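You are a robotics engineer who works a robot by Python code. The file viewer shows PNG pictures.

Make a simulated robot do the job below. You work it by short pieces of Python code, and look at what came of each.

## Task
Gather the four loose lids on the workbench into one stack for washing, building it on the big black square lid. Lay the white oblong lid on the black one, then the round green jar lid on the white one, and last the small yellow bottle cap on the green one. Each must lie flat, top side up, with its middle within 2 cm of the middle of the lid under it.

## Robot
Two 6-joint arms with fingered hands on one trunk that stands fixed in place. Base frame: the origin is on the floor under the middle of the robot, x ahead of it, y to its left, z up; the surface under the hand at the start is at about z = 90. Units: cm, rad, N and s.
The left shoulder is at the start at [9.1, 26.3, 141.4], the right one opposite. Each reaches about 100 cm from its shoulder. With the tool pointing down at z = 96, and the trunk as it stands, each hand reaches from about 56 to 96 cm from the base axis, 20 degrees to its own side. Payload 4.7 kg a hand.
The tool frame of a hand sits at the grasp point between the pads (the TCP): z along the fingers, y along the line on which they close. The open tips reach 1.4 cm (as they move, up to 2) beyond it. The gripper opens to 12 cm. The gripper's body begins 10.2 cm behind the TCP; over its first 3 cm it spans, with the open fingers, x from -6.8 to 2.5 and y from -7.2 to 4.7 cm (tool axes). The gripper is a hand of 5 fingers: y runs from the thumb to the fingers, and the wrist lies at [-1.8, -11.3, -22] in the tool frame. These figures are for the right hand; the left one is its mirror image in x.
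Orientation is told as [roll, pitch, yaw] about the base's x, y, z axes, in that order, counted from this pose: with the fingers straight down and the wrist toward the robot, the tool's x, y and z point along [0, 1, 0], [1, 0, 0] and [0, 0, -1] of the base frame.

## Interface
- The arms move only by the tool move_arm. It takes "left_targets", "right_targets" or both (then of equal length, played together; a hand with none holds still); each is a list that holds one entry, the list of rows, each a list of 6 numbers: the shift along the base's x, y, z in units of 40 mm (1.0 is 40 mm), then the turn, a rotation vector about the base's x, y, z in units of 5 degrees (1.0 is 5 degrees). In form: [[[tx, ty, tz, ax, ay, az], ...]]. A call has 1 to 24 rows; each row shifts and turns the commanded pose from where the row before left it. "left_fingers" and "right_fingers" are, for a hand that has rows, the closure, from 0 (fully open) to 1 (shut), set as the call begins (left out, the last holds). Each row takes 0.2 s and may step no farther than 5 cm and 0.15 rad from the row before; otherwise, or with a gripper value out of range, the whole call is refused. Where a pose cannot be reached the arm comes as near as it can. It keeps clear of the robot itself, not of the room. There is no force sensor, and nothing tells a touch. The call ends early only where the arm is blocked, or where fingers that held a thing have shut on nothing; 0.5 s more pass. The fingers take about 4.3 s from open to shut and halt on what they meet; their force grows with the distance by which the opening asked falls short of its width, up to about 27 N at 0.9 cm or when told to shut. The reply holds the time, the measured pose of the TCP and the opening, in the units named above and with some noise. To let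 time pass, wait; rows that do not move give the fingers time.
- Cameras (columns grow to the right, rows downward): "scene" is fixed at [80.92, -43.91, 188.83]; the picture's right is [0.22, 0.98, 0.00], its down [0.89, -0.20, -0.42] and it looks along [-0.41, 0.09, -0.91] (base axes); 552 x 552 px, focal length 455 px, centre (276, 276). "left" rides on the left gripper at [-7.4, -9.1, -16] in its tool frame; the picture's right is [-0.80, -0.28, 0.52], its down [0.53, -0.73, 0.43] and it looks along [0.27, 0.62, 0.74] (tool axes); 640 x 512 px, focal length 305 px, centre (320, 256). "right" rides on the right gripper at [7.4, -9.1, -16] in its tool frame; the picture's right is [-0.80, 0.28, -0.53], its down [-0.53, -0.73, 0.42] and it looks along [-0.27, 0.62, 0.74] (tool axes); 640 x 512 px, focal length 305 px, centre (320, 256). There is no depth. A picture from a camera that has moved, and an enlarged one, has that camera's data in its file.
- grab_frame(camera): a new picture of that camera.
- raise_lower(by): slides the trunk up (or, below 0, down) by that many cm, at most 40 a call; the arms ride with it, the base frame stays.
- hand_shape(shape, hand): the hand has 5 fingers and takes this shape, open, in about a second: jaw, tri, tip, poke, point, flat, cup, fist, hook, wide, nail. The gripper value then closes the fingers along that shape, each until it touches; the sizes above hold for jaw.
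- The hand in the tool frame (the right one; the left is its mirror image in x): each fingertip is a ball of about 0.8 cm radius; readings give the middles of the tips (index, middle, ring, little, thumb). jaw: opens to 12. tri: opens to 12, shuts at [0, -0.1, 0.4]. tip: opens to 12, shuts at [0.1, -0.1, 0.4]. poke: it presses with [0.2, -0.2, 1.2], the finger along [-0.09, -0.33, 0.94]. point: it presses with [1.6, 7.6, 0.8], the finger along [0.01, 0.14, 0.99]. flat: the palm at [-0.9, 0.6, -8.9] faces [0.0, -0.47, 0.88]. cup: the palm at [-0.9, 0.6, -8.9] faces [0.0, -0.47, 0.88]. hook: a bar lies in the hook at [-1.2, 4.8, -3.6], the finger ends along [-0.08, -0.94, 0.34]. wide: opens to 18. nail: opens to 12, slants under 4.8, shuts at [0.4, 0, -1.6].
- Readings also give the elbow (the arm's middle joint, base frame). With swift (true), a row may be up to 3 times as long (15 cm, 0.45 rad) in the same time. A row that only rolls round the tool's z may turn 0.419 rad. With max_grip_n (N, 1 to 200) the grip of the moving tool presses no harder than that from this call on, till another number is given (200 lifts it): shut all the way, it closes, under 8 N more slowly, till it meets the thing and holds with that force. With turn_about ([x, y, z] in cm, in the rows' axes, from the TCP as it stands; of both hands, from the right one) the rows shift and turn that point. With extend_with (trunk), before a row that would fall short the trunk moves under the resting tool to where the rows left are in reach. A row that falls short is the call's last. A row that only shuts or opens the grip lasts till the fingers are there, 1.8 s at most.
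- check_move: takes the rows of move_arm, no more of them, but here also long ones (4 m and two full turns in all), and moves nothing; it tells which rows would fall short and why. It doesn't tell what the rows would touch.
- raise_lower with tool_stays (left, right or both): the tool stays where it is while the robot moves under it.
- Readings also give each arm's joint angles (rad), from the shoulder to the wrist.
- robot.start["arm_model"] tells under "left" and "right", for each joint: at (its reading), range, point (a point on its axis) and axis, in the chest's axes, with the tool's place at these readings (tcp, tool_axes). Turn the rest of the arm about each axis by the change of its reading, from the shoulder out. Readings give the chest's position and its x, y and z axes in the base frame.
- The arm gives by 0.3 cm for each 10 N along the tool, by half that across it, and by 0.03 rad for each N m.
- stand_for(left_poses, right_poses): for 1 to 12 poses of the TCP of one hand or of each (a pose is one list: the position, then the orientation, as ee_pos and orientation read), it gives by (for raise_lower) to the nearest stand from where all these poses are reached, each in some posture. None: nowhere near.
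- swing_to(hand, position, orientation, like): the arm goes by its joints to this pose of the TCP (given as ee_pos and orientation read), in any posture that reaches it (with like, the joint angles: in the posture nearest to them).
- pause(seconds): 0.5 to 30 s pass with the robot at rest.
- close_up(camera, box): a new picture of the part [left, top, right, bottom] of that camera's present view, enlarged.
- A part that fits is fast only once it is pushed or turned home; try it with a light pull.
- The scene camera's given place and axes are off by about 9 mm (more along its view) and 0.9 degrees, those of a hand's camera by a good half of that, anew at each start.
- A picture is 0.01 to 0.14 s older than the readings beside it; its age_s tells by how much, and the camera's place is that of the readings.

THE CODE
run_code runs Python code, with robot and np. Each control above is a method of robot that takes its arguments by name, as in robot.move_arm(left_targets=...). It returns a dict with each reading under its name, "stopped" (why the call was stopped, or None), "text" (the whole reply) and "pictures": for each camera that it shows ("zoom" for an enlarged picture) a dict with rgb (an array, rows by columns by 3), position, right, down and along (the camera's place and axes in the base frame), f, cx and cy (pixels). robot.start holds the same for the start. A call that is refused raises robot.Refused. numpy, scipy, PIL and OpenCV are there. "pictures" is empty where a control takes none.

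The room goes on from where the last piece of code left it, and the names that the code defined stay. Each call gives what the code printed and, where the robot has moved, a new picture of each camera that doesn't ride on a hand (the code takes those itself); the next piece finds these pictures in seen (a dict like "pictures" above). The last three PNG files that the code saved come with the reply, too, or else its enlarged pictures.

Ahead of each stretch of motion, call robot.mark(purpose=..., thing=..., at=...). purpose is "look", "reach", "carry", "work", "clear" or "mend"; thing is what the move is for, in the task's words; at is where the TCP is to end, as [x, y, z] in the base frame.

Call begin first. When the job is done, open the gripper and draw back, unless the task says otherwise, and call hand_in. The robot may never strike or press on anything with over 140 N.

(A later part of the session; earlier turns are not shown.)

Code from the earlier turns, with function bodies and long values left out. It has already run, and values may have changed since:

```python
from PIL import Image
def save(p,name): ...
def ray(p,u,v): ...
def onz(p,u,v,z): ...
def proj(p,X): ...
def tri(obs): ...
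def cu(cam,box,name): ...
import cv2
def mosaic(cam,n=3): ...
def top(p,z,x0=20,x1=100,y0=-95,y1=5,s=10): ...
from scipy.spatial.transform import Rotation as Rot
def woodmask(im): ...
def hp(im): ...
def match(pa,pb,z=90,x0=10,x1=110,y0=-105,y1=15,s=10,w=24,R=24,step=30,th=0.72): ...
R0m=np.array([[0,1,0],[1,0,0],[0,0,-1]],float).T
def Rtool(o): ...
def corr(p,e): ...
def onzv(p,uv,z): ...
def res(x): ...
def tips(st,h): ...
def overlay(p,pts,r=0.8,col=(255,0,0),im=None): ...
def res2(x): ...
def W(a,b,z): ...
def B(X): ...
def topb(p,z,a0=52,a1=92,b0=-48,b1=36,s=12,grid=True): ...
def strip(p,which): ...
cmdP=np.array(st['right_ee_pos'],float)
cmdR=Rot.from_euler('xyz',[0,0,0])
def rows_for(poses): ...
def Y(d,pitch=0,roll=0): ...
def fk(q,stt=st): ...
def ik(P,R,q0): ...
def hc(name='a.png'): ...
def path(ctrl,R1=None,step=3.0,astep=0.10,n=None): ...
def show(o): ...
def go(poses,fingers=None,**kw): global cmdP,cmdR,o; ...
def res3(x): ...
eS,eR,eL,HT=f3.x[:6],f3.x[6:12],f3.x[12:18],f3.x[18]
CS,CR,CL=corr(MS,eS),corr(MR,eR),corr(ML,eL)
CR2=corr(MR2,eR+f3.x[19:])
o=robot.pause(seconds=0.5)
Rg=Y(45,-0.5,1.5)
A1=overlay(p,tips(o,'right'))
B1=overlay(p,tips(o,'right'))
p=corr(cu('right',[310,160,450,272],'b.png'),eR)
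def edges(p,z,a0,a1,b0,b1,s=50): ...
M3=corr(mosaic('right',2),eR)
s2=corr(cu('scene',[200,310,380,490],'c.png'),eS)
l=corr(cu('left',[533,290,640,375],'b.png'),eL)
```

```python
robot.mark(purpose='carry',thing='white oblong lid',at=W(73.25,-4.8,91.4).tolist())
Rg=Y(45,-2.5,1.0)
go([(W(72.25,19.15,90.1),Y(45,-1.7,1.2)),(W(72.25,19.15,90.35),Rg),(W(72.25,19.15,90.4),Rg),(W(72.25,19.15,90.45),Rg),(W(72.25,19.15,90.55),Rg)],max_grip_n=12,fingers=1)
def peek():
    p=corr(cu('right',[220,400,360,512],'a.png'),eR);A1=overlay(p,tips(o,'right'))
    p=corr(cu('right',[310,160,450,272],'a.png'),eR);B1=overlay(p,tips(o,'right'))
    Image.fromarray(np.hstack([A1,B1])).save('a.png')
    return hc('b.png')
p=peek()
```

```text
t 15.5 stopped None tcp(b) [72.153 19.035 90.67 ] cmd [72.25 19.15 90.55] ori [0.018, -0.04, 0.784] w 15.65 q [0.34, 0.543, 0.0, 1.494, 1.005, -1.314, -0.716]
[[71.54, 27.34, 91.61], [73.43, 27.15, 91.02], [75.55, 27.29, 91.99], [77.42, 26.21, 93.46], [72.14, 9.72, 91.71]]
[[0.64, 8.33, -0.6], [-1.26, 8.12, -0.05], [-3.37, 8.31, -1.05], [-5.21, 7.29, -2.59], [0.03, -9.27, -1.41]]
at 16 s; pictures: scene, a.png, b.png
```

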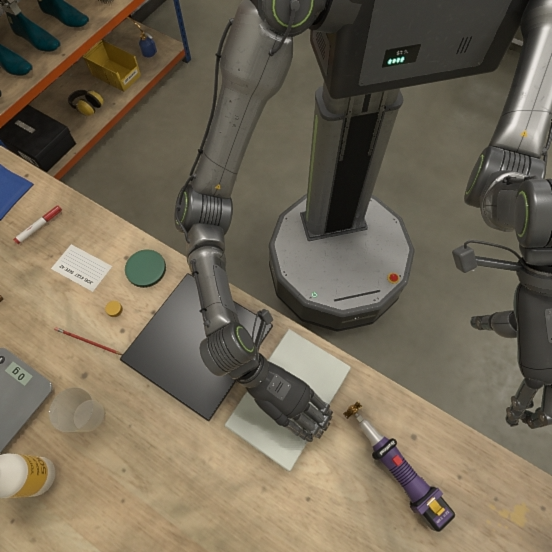

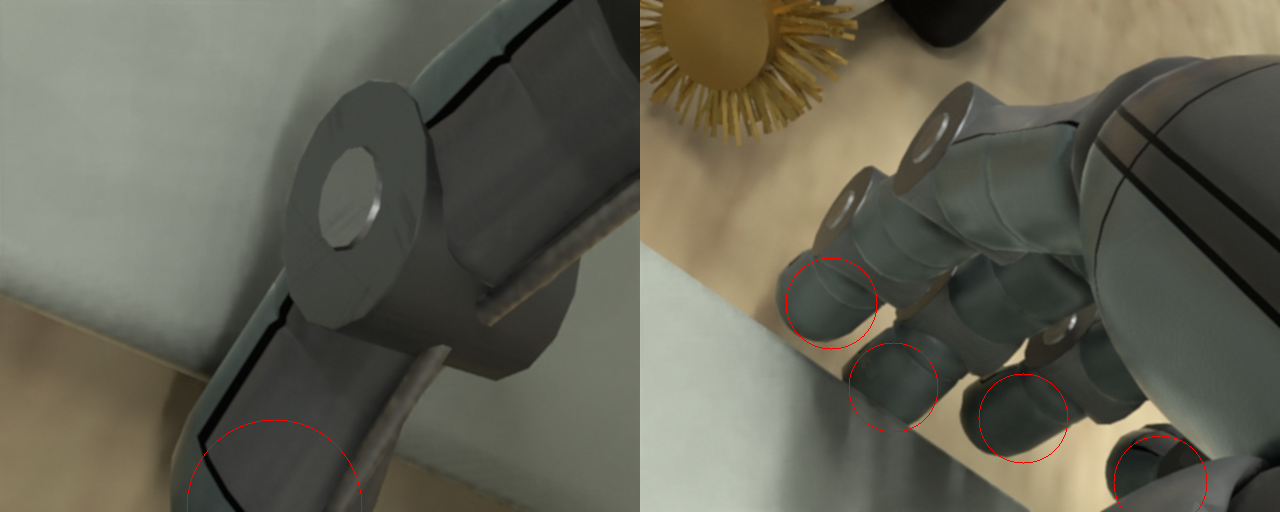

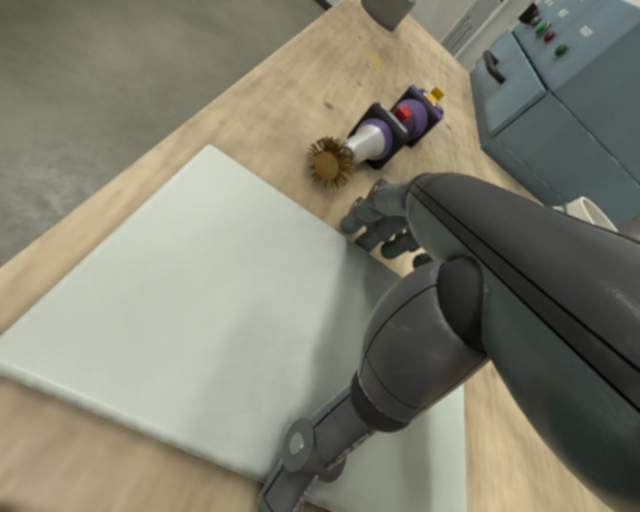

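```python
go([(cmdP+[0,0,d],cmdR) for d in (0.15,0.4,0.75,1.1,1.4)])
p=peek()
cu('left',[480,230,640,460],'c.png');
```

```text
t 17.4 stopped stopped in row 5 (right hand): the held thing left the tool; the commanded pose is now the measured one tcp(b) [71.962 19.269 92.03 ] cmd [72.25 19.15 91.95] ori [0.019, -0.046, 0.784] w 13.85 q [0.344, 0.557, 0.0, 1.525, 1.018, -1.328, -0.689]
[[71.33, 26.9, 92.62], [73.29, 26.08, 91.85], [75.3, 26.97, 92.83], [77.04, 25.73, 94.39], [71.96, 10.94, 92.29]]
[[0.65, 7.65, -0.23], [-1.33, 6.8, 0.47], [-3.32, 7.73, -0.51], [-5.03, 6.57, -2.16], [0.0, -8.31, -0.64]]
t: 17.4
left_ee_pos: [72.18, -10.63, 125.84]
left_orientation: [0.002, 0.002, -0.002]
left_grip_width: 11.94
left_shape: jaw
left_fingertips: [[-0.7, 6.78, 0.41], [1.35, 6.81, 0.52], [3.29, 6.97, -0.01], [5.08, 6.73, -2.17], [0.08, -6.88, 0.27]]
left_joint angles: [1.189, -0.347, 0.0, 1.389, -0.346, -1.904, 0.387]
left_elbow: [41.94, 4.44, 124.46]
right_ee_pos: [64.51, -37.26, 92.03]
right_orientation: [0.019, -0.046, 0.784]
right_grip_width: 13.85
right_shape: wide
right_fingertips: [[0.65, 7.65, -0.23], [-1.33, 6.8, 0.47], [-3.32, 7.73, -0.51], [-5.03, 6.57, -2.16], [0.0, -8.31, -0.64]]
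right_joint angles: [0.344, 0.557, 0.0, 1.525, 1.018, -1.328, -0.689]
right_elbow: [24.85, -48.23, 107.15]
right joints allow a turn about the tool's z of: [2.443, -1.396]
trunk travel left (down, up): [-87.7, 6.3]
chest position: [0.65, -0.38, 140.01]
chest axes: [[1.0, 0.0, -0.0045], [0.0, 1.0, 0.0023], [0.0045, -0.0023, 1.0]]
stopped in row 5 (right hand): the held thing left the tool; the commanded pose is now the measured one
at 18 s; pictures: scene, a.png, b.png, c.png
```

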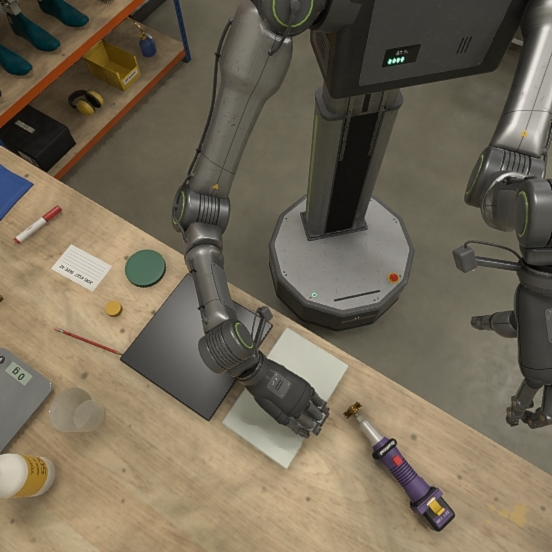

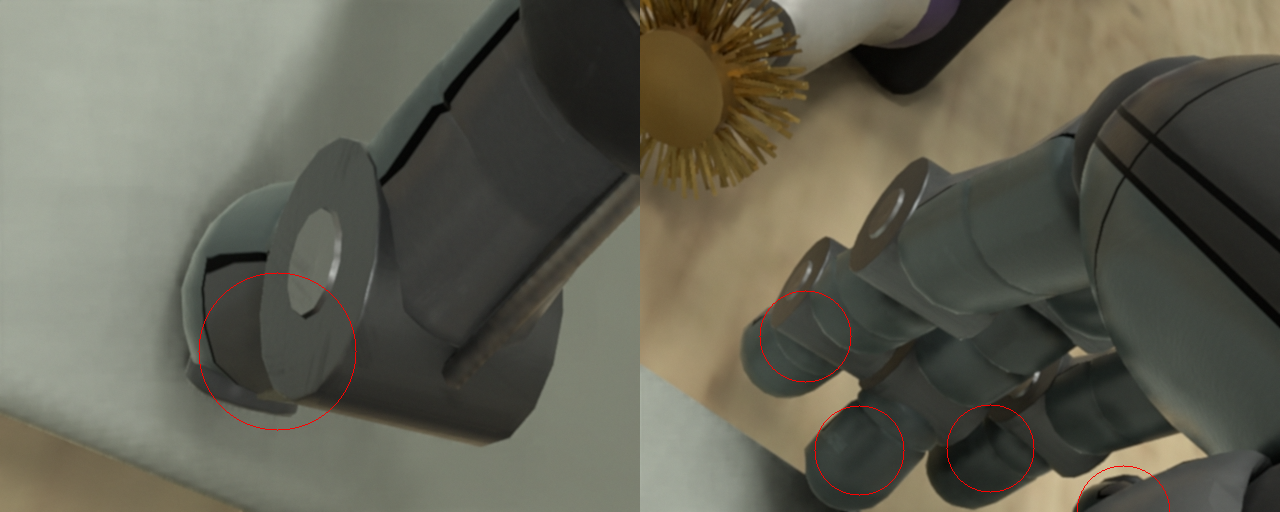

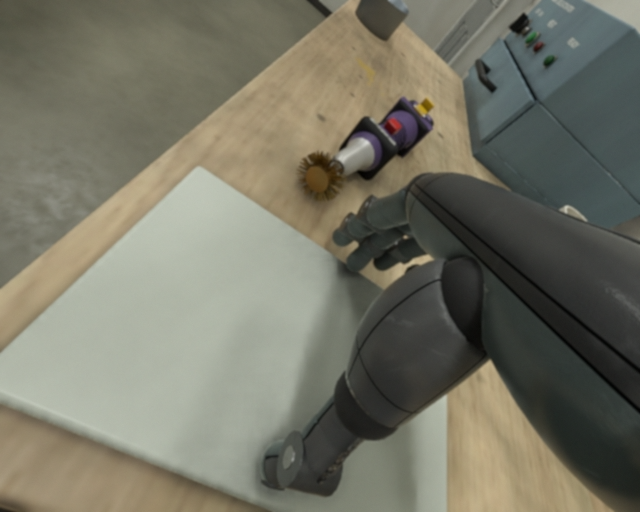

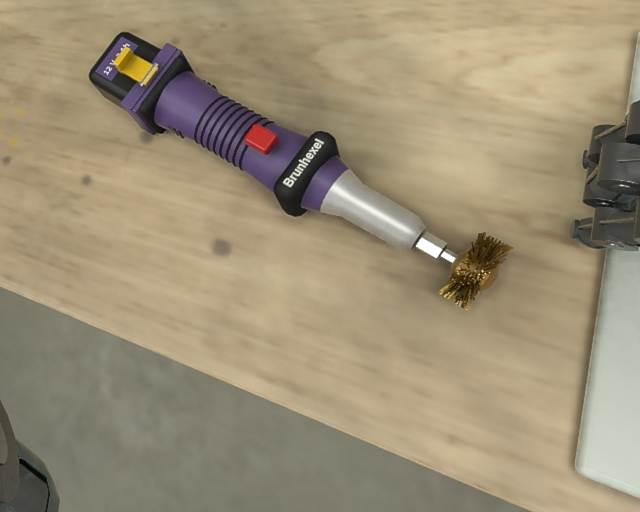

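```python
cmdP=np.array(o['right_ee_pos'],float);cmdR=Rot.from_euler('xyz',o['right_orientation'])
M3=corr(mosaic('right',2),eR);s2=corr(cu('scene',[200,310,380,490],'c.png'),eS)
for q in (s2,M3):
    print([round(float(edges(q,HT+.9,a,a+1,24.5,28.5)),2) for a in (60.5,65,82)],[round(float(edges(q,HT+.8,a,a+1,8,12)),2) for a in (60.5,65,82)])
Image.fromarray(overlay(M3,tips(o,'right'))).save('a.png')
Image.fromarray(np.hstack([topb(q,HT+.8,55,90,0,35,16) for q in (s2,M3)])).save('c.png')
c=robot.check_move(right_targets=[[[0,0,0,0,0,0]]]);print(c['text'],c.keys())
```

```text
[26.2, 26.14, 25.92] [9.88, 9.82, 9.62]
[26.2, 26.12, 26.38] [9.9, 9.84, 11.92]
every row is in reach
right fingertips at the last pose, as now bent (base frame): [[69.2, -31.6, 92.4], [69.9, -33.7, 92.0], [72.0, -34.5, 92.6], [72.6, -36.5, 94.3], [59.0, -42.9, 92.0]] dict_keys(['stopped', 'text', 'every row is in reach', 'right fingertips at the last pose, as now bent (base frame)', 'pictures'])
at 18 s; pictures: scene, a.png, c.png
```

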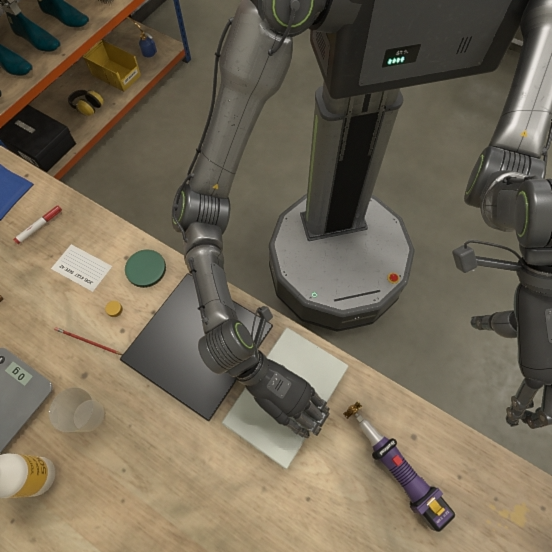

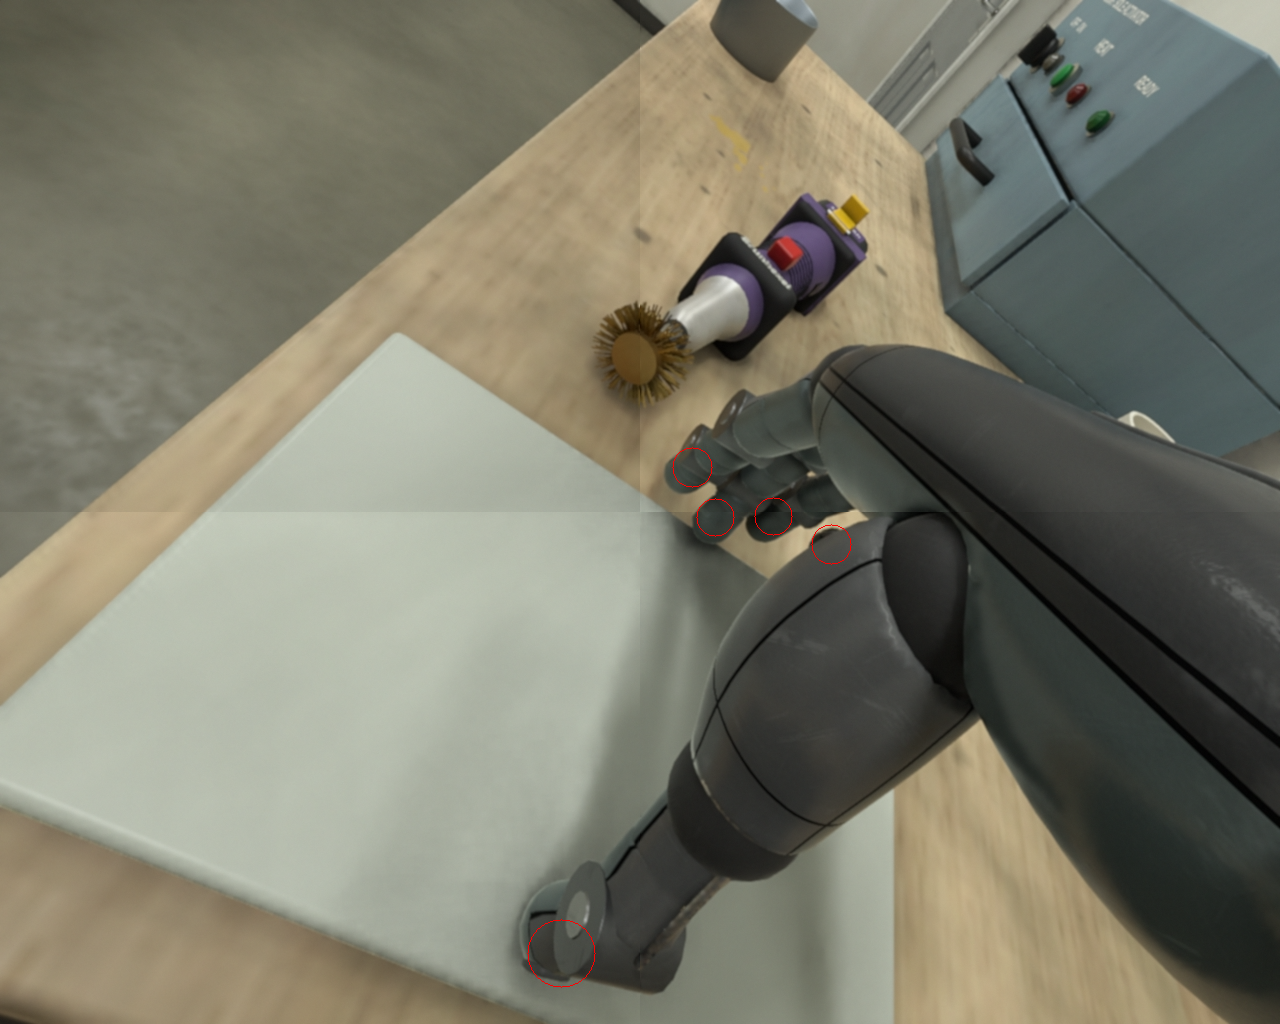

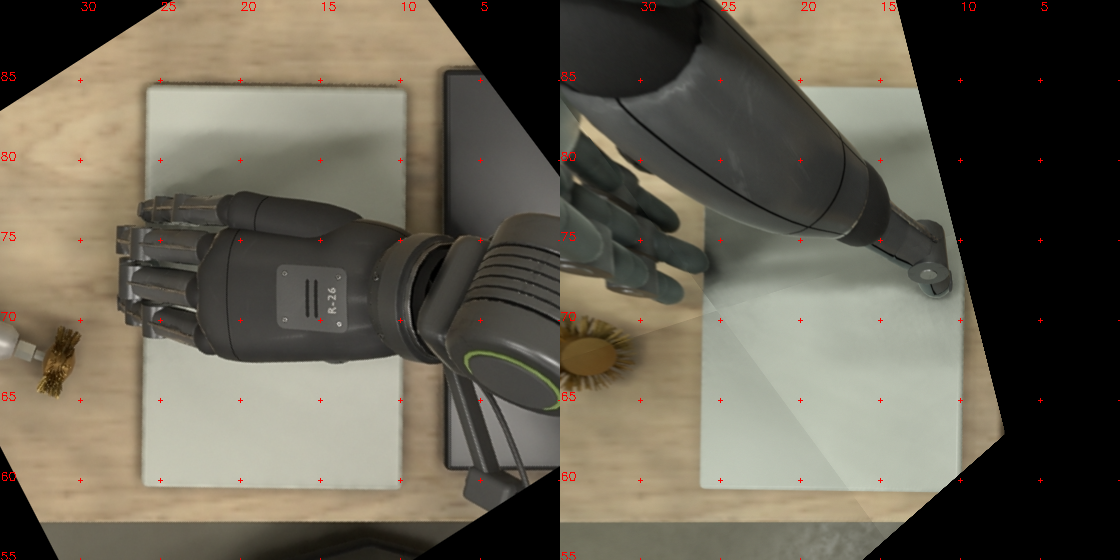

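```python
robot.mark(purpose='mend',thing='white oblong lid',at=W(72.1,18.1,89.75).tolist())
Rg=Y(44.3,-0.4,-1.5)
go([(cmdP+[0,0,.1],cmdR)]*2+path([W(72.1,18.15,91.6)],Rg,n=5),fingers=0.055)
p=peek()
```

```text
t 19.5 stopped None tcp(b) [72.118 18.067 91.68 ] cmd [72.1  18.15 91.6 ] ori [-0.023, -0.004, 0.773] w 16.88 q [0.325, 0.555, 0.0, 1.564, 0.953, -1.342, -0.672]
[[71.5, 27.34, 93.09], [73.49, 27.41, 93.05], [75.51, 27.45, 93.6], [77.42, 26.88, 95.93], [71.94, 8.56, 93.07]]
[[0.7, 9.27, -1.39], [-1.29, 9.37, -1.3], [-3.32, 9.43, -1.81], [-5.29, 8.9, -4.09], [0.03, -9.5, -1.43]]
at 20 s; pictures: scene, a.png, b.png
```

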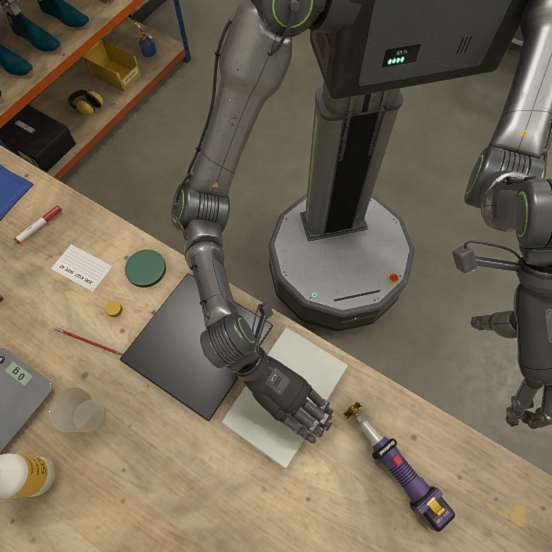

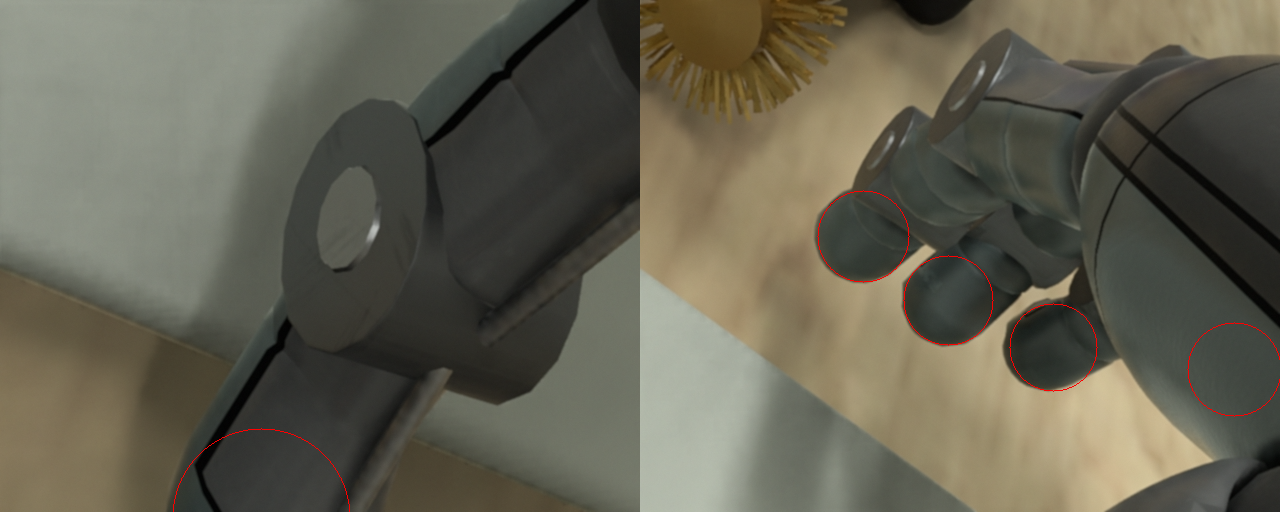

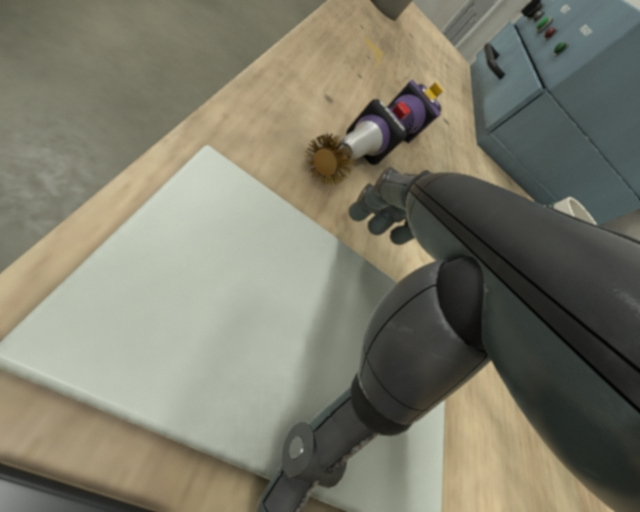

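```python
go(path([W(72.1,18.2,89.85)],n=3))
p=peek();Image.open('a.png').save('c.png')
go([(cmdP,cmdR)]*2,fingers=0.095)
p=peek()
```

```text
t 20.5 stopped None tcp(b) [72.196 18.144 89.93 ] cmd [72.1  18.2  89.85] ori [-0.023, -0.003, 0.774] w 16.88 q [0.323, 0.538, 0.0, 1.524, 0.941, -1.319, -0.707]
[[71.57, 27.42, 91.33], [73.56, 27.5, 91.29], [75.58, 27.53, 91.84], [77.49, 26.97, 94.17], [72.05, 8.63, 91.47]]
[[0.7, 9.27, -1.39], [-1.29, 9.37, -1.3], [-3.32, 9.43, -1.81], [-5.29, 8.9, -4.09], [0.0, -9.51, -1.57]]
t 25.8 stopped None tcp(b) [72.358 17.996 90.02 ] cmd [72.1  18.2  89.85] ori [-0.027, 0.004, 0.774] w 16.76 q [0.325, 0.538, 0.0, 1.525, 0.934, -1.325, -0.705]
[[71.65, 27.05, 91.19], [73.72, 27.21, 91.16], [75.75, 26.78, 91.32], [77.5, 26.34, 93.76], [72.2, 8.75, 91.26]]
[[0.78, 9.04, -1.23], [-1.29, 9.22, -1.14], [-3.33, 8.82, -1.25], [-5.15, 8.39, -3.64], [0.02, -9.25, -1.2]]
at 26 s; pictures: scene, c.png, a.png, b.png
```

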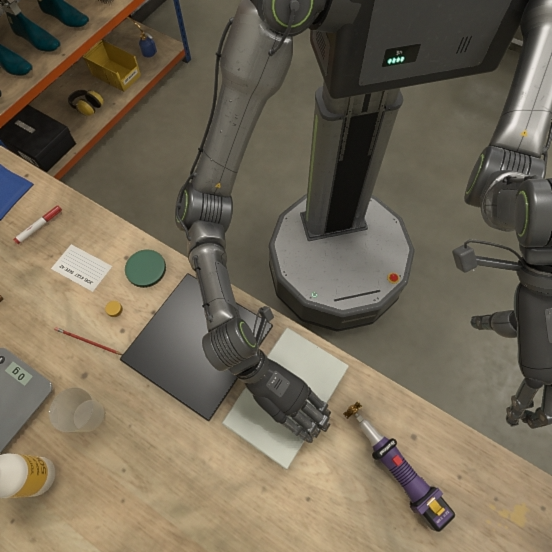

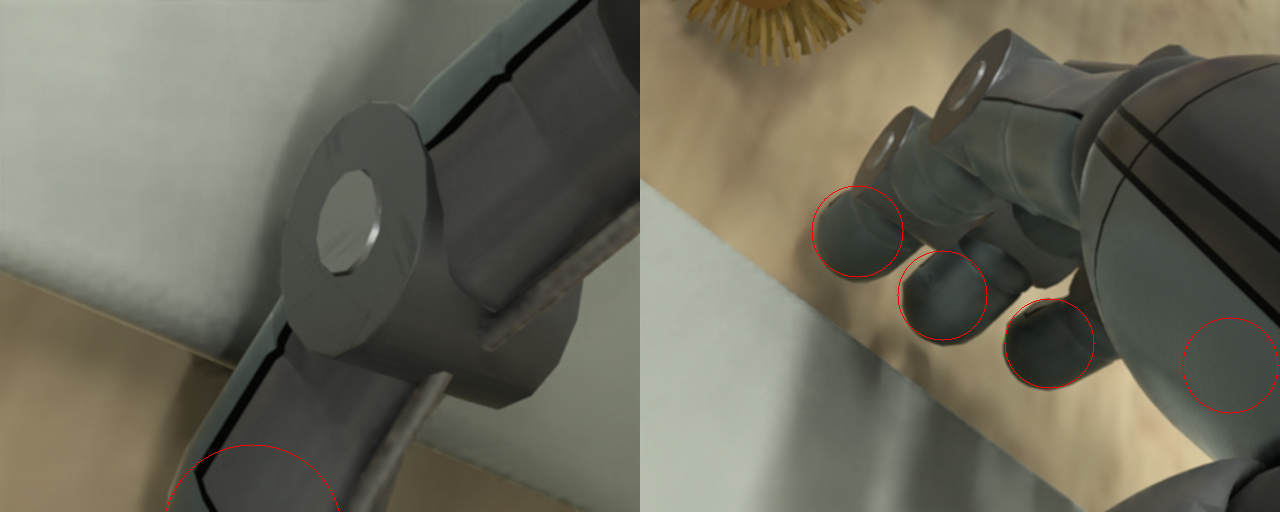

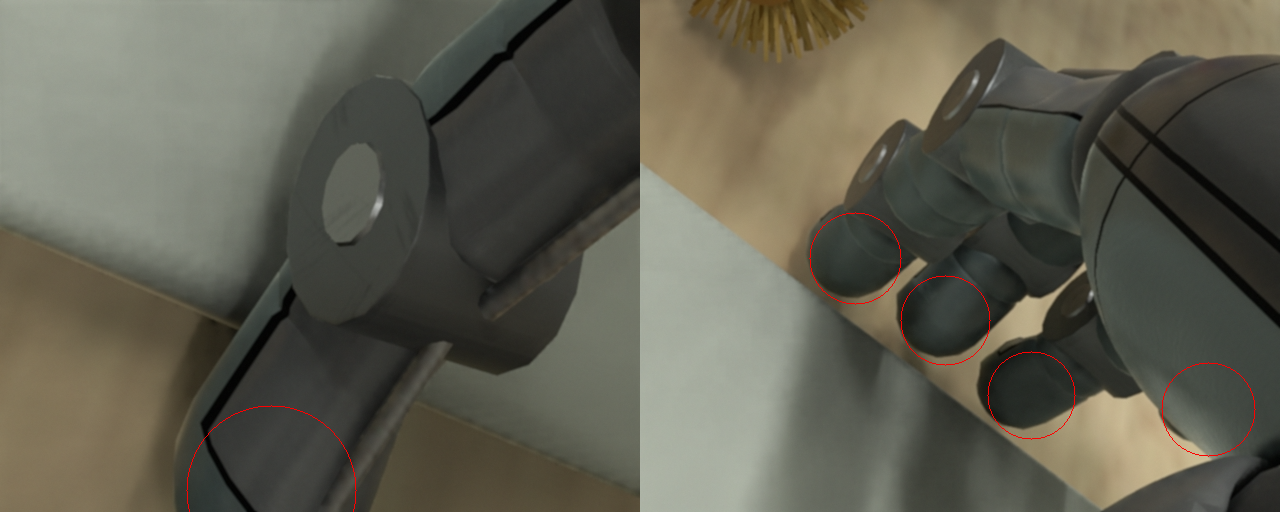

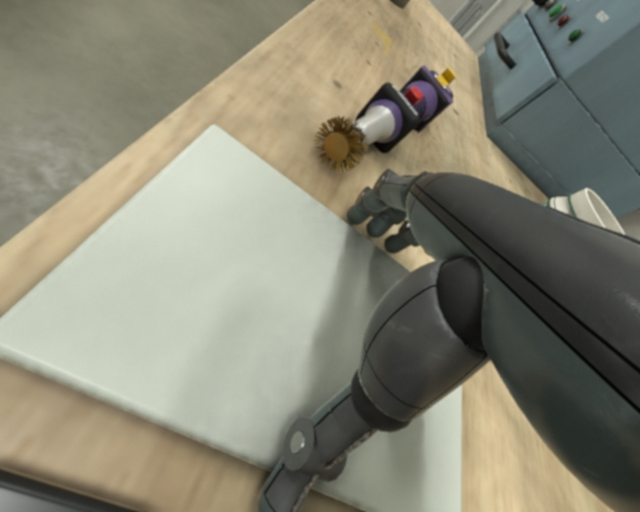

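```python
def lidnow():
    global M3,s2
    M3=corr(mosaic('right',2),eR);s2=corr(robot.close_up(camera='scene',box=[200,310,380,490])['pictures']['zoom'],eS)
    for q in (s2,M3):
        print([round(float(edges(q,HT+.9,a,a+1,24.5,28.5)),2) for a in (60.5,65,82)],[round(float(edges(q,HT+.8,a,a+1,8,12)),2) for a in (60.5,65,82)])
lidnow()
l=corr(cu('left',[560,300,640,364],'b.png'),eL);Image.fromarray(overlay(l,tips(o,'right'))).save('b.png')
s3=corr(cu('scene',[290,395,340,445],'c.png'),eS);Image.fromarray(overlay(s3,tips(o,'right'))).save('c.png')
r3=corr(cu('right',[335,175,425,247],'a.png'),eR);Image.fromarray((255*(r3['rgb']/255)**.7).astype(np.uint8)).save('a.png')
```

```text
[26.24, 26.2, 25.98] [9.92, 9.88, 9.68]
[26.4, 26.34, 24.68] [9.98, 9.92, 10.82]
at 26 s; pictures: b.png, c.png, a.png
```

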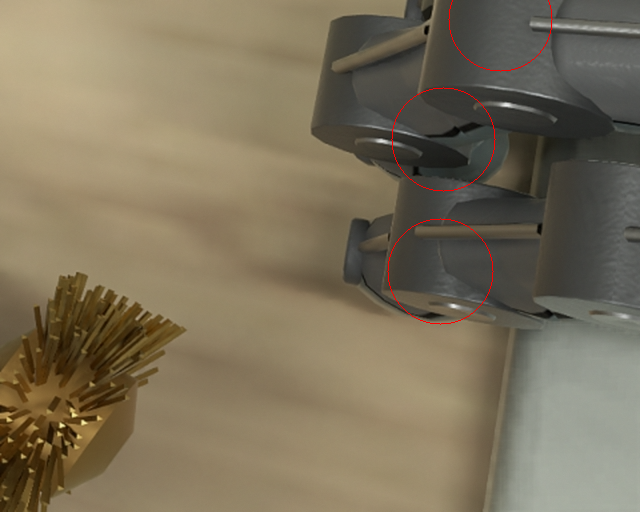

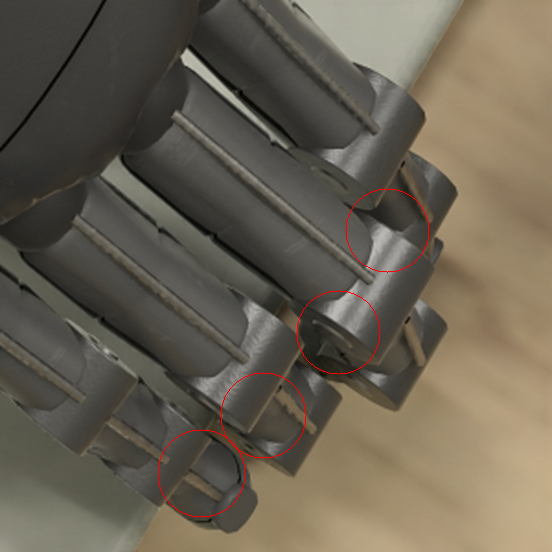

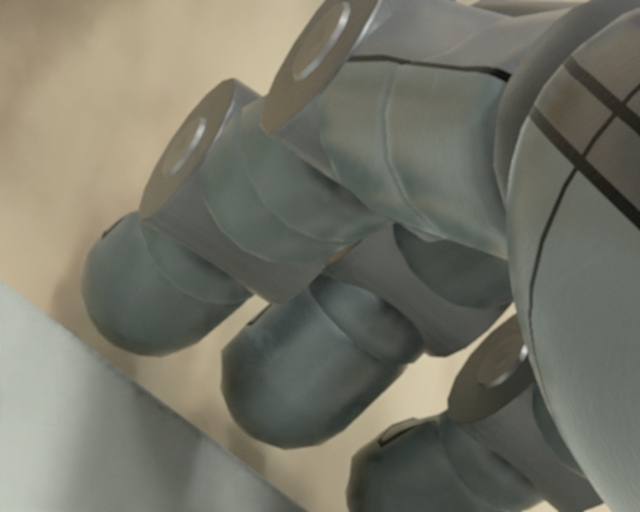

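```python
Rg=Y(44.3,-2.2,-1.5)
go(path([W(72.1,18.25,89.98)],Rg,n=3),fingers=0.135)
p=peek();lidnow()
l=corr(cu('left',[560,300,640,364],'b.png'),eL);Image.fromarray(overlay(l,tips(o,'right'))).save('b.png')
```

```text
t 26.6 stopped None tcp(b) [72.181 18.159 90.3  ] cmd [72.1  18.25 89.98] ori [-0.025, -0.023, 0.774] w 16.76 q [0.316, 0.543, 0.0, 1.531, 0.958, -1.302, -0.71]
[[71.47, 27.18, 91.72], [73.55, 27.33, 91.68], [75.58, 26.91, 91.84], [77.33, 26.4, 94.26], [72.03, 8.88, 91.29]]
[[0.78, 9.04, -1.23], [-1.29, 9.22, -1.14], [-3.33, 8.82, -1.25], [-5.15, 8.39, -3.64], [0.02, -9.25, -1.2]]
[26.36, 26.32, 26.1] [10.06, 10.0, 9.8]
[26.46, 26.4, 26.62] [8.78, 10.06, 10.92]
at 32 s; pictures: scene, a.png, b.png
```

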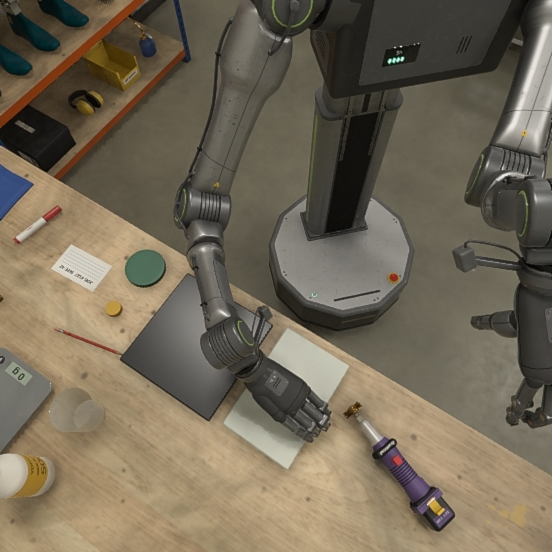

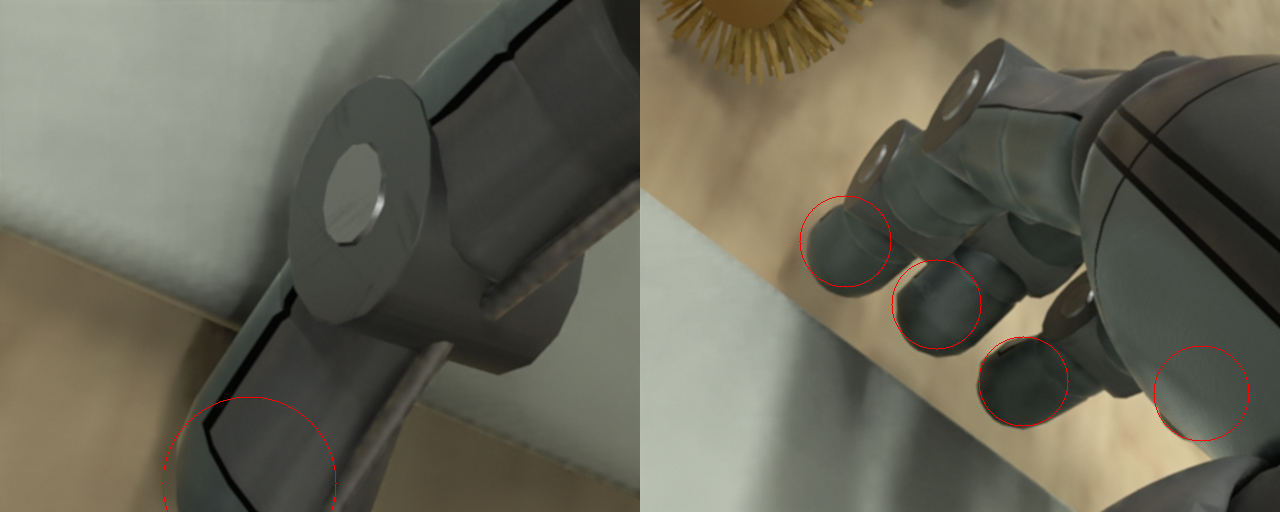

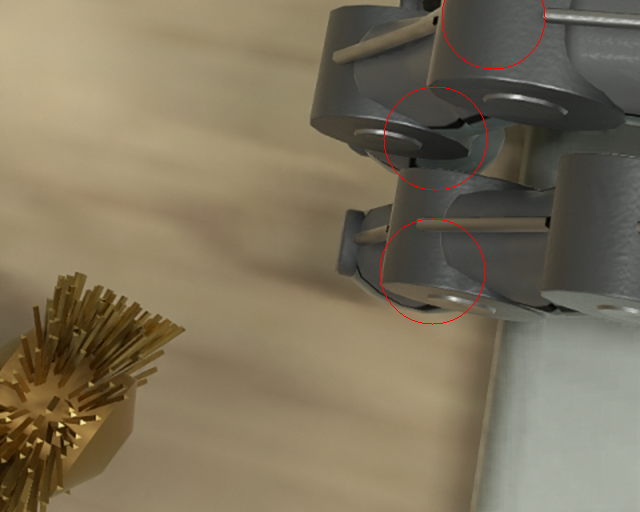

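```python
o=robot.pause(seconds=0.5);show(o)
p=peek()
```

```text
t 34.8 stopped None tcp(b) [72.181 18.159 90.3  ] cmd [72.1  18.25 89.98] ori [-0.025, -0.023, 0.774] w 16.76 q [0.316, 0.543, 0.0, 1.531, 0.96, -1.302, -0.71]
[[71.47, 27.18, 91.72], [73.55, 27.33, 91.68], [75.58, 26.91, 91.84], [77.33, 26.4, 94.26], [72.03, 8.88, 91.29]]
[[0.78, 9.04, -1.23], [-1.29, 9.22, -1.14], [-3.33, 8.82, -1.25], [-5.15, 8.39, -3.64], [0.02, -9.25, -1.2]]
at 37 s; pictures: scene, a.png, b.png
```

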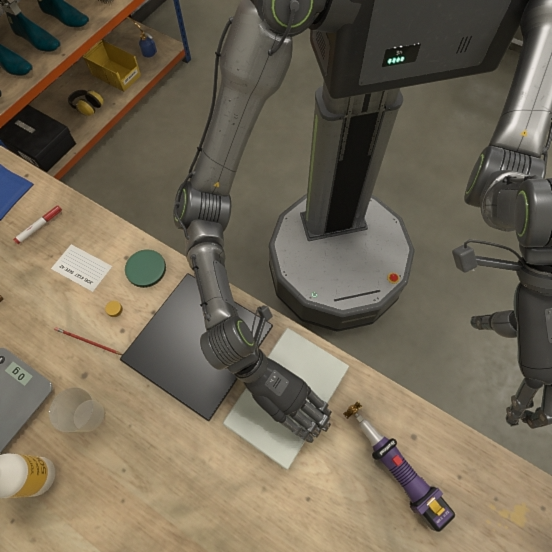

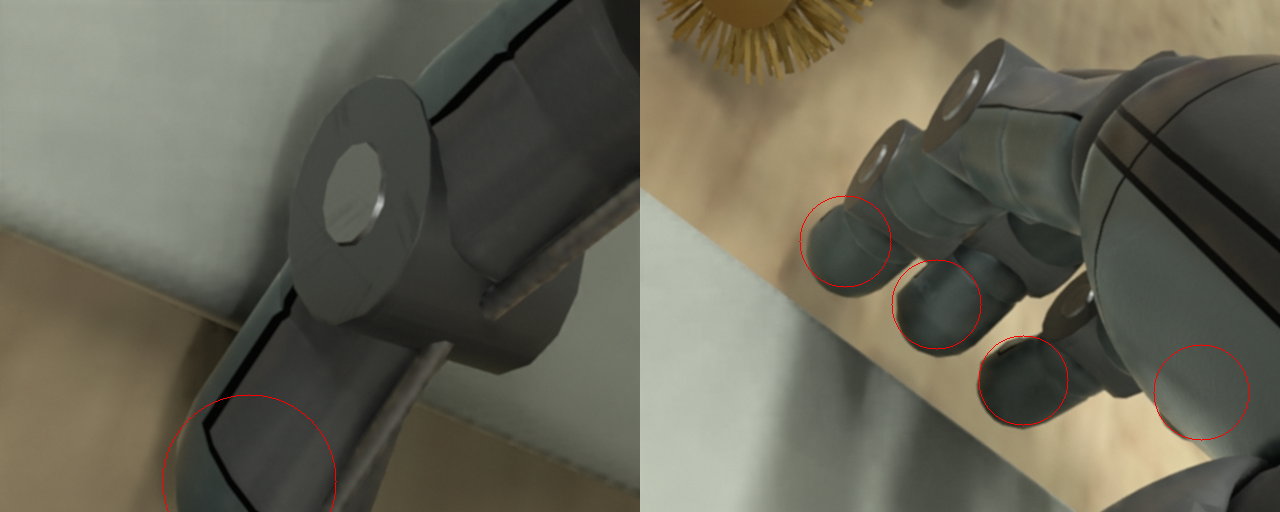

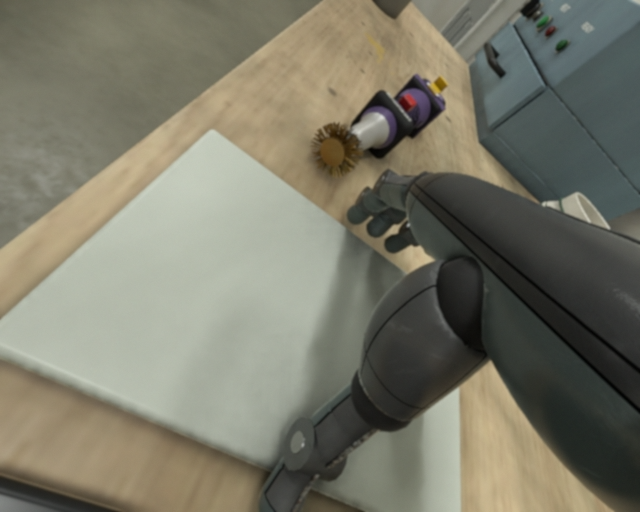

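```python
Rg=Y(44.3,-0.3,-1.5)
go([(W(72.1,18.25,90.0),Y(44.3,-1.1,-1.5)),(W(72.1,18.25,90.05),Rg),(W(72.1,18.25,90.15),Rg),(W(72.1,18.25,90.25),Rg)],fingers=1,max_grip_n=12)
p=peek();lidnow()
l=corr(cu('left',[560,300,640,364],'b.png'),eL);Image.fromarray(overlay(l,tips(o,'right'))).save('b.png')
```

```text
t 40.2 stopped None tcp(b) [72.153 18.116 90.32 ] cmd [72.1  18.25 90.25] ori [-0.026, 0.0, 0.775] w 16.82 q [0.323, 0.538, 0.0, 1.534, 0.937, -1.325, -0.7]
[[71.5, 26.99, 91.53], [73.51, 27.32, 91.49], [75.54, 26.9, 91.66], [77.29, 26.45, 94.09], [72.04, 9.28, 91.35]]
[[0.71, 8.87, -1.23], [-1.29, 9.22, -1.14], [-3.33, 8.82, -1.25], [-5.15, 8.39, -3.64], [-0.01, -8.84, -1.03]]
[26.68, 26.6, 26.34] [10.36, 10.28, 10.04]
[26.62, 26.56, 28.28] [8.54, 10.26, 10.82]
at 40 s; pictures: scene, a.png, b.png
```

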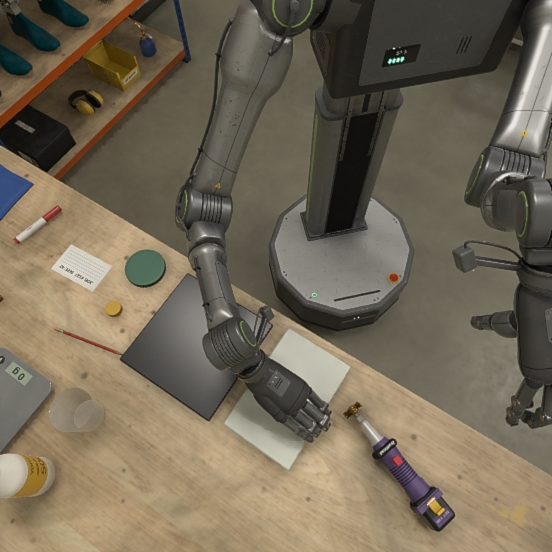

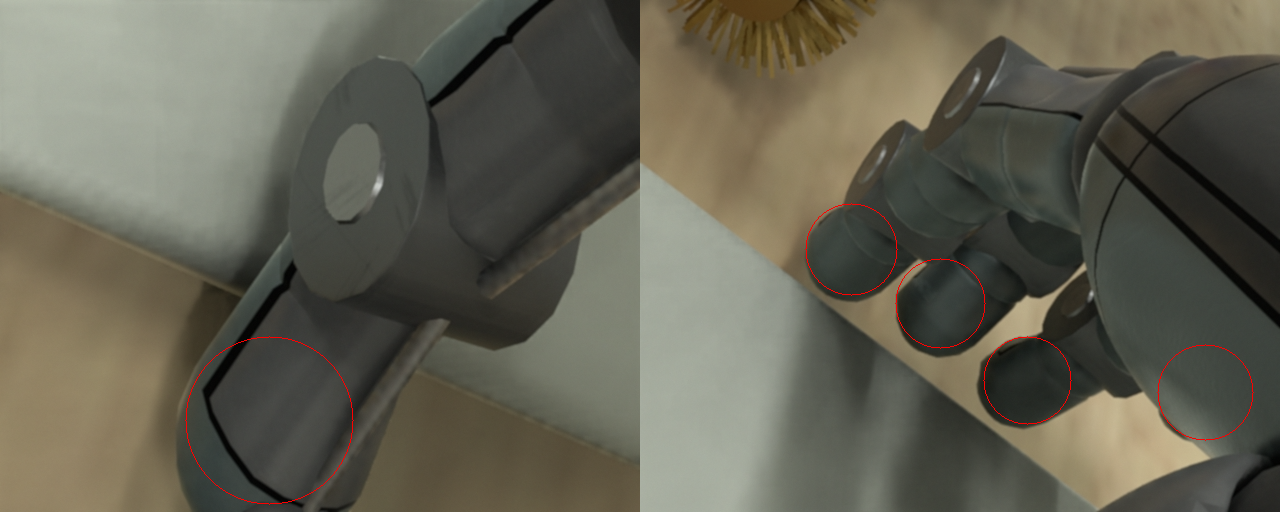

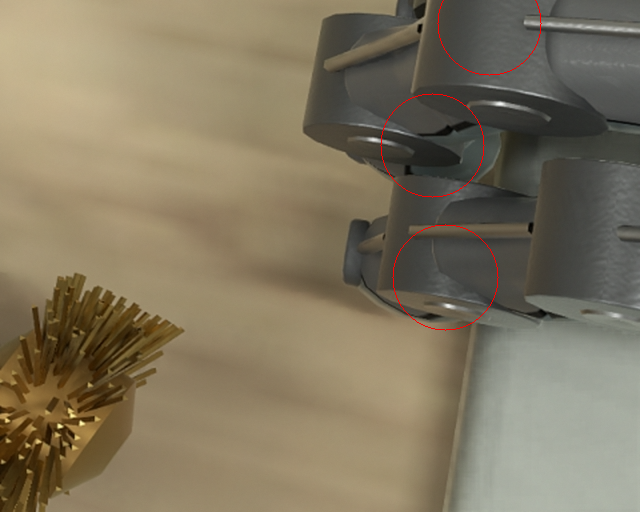

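```python
Rg=Y(44.3,1.1,-0.7)
go([(W(72.1,18.4,90.25),cmdR),(W(72.1,18.45,90.1),Y(44.3,.5,-1)),(W(72.1,18.45,89.95),Rg)],max_grip_n=2)
p=peek();lidnow()
l=corr(cu('left',[560,300,640,364],'b.png'),eL);Image.fromarray(overlay(l,tips(o,'right'))).save('b.png')
```

```text
t 41.4 stopped None tcp(b) [72.153 18.272 90.07 ] cmd [72.1  18.45 89.95] ori [-0.013, 0.021, 0.775] w 16.66 q [0.339, 0.531, 0.0, 1.515, 0.923, -1.349, -0.696]
[[71.58, 27.32, 91.13], [73.52, 27.5, 91.03], [75.56, 27.08, 91.18], [77.41, 26.6, 93.51], [72.02, 9.1, 91.31]]
[[0.65, 9.02, -1.26], [-1.29, 9.22, -1.14], [-3.33, 8.82, -1.25], [-5.22, 8.31, -3.55], [0.02, -9.2, -1.05]]
[26.76, 26.7, 26.42] [10.44, 10.38, 10.12]
[26.68, 26.62, 24.64] [10.4, 10.32, 11.0]
at 41 s; pictures: scene, a.png, b.png
```

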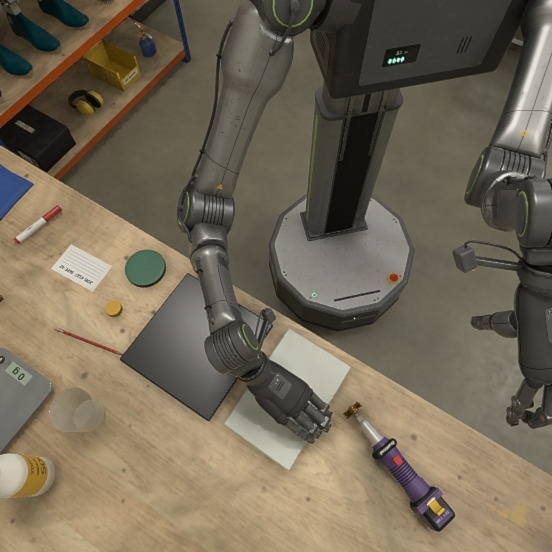

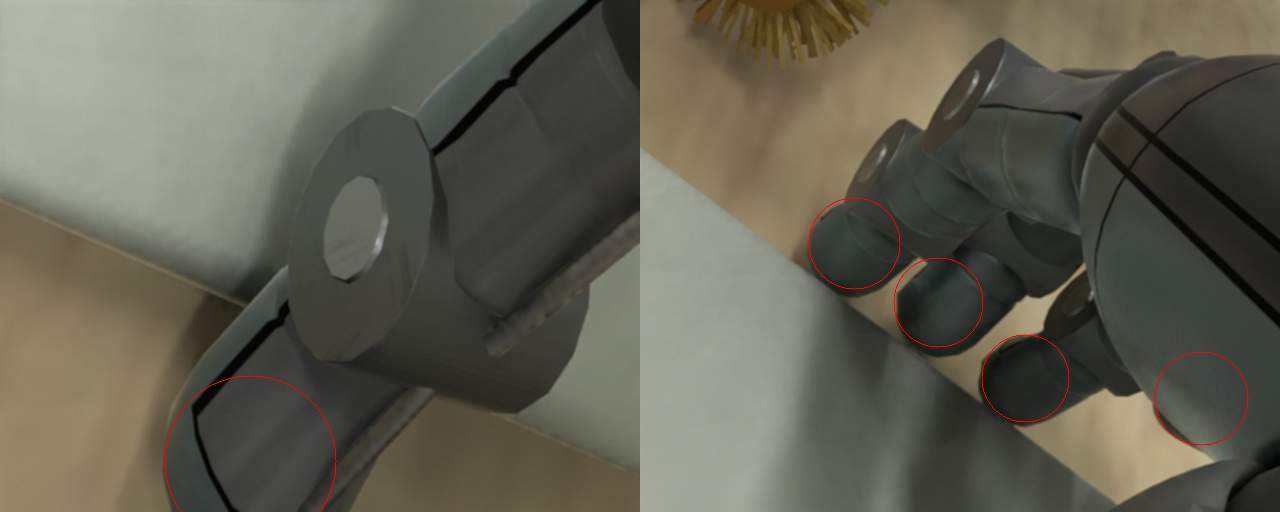

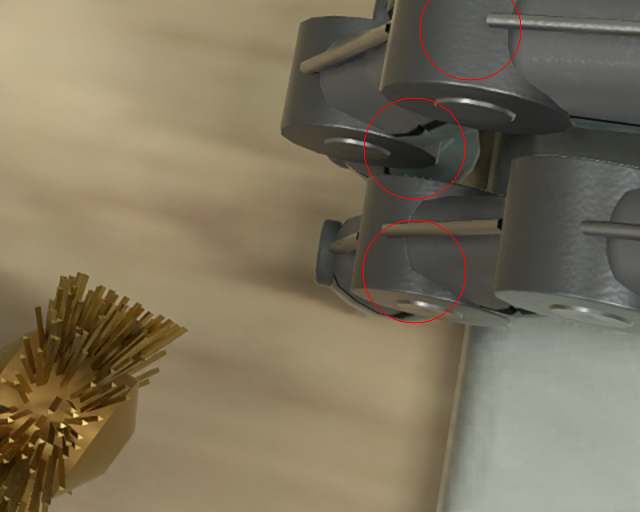

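```python
Rg=Y(44.3,1.6,-0.7)
go([(W(72.1,18.35,89.95),Rg),(W(72.1,18.3,90.0),Rg),(W(72.1,18.3,90.05),Rg)],fingers=1,max_grip_n=18)
p=peek();lidnow()
l=corr(cu('left',[560,300,640,364],'b.png'),eL);Image.fromarray(overlay(l,tips(o,'right'))).save('b.png')
```

```text
t 42.6 stopped None tcp(b) [72.068 18.187 90.14 ] cmd [72.1  18.3  90.05] ori [-0.016, 0.029, 0.775] w 16.2 q [0.337, 0.529, 0.0, 1.52, 0.916, -1.356, -0.693]
[[71.4, 27.08, 91.18], [73.53, 27.21, 90.98], [75.46, 27.06, 91.24], [77.27, 26.34, 93.45], [71.9, 9.41, 91.23]]
[[0.74, 8.85, -1.31], [-1.39, 9.01, -1.08], [-3.32, 8.87, -1.3], [-5.17, 8.11, -3.46], [0.06, -8.81, -0.84]]
[26.78, 26.72, 26.44] [10.46, 10.4, 10.12]
[26.72, 26.66, 24.64] [10.48, 10.4, 10.98]
at 43 s; pictures: scene, a.png, b.png
```

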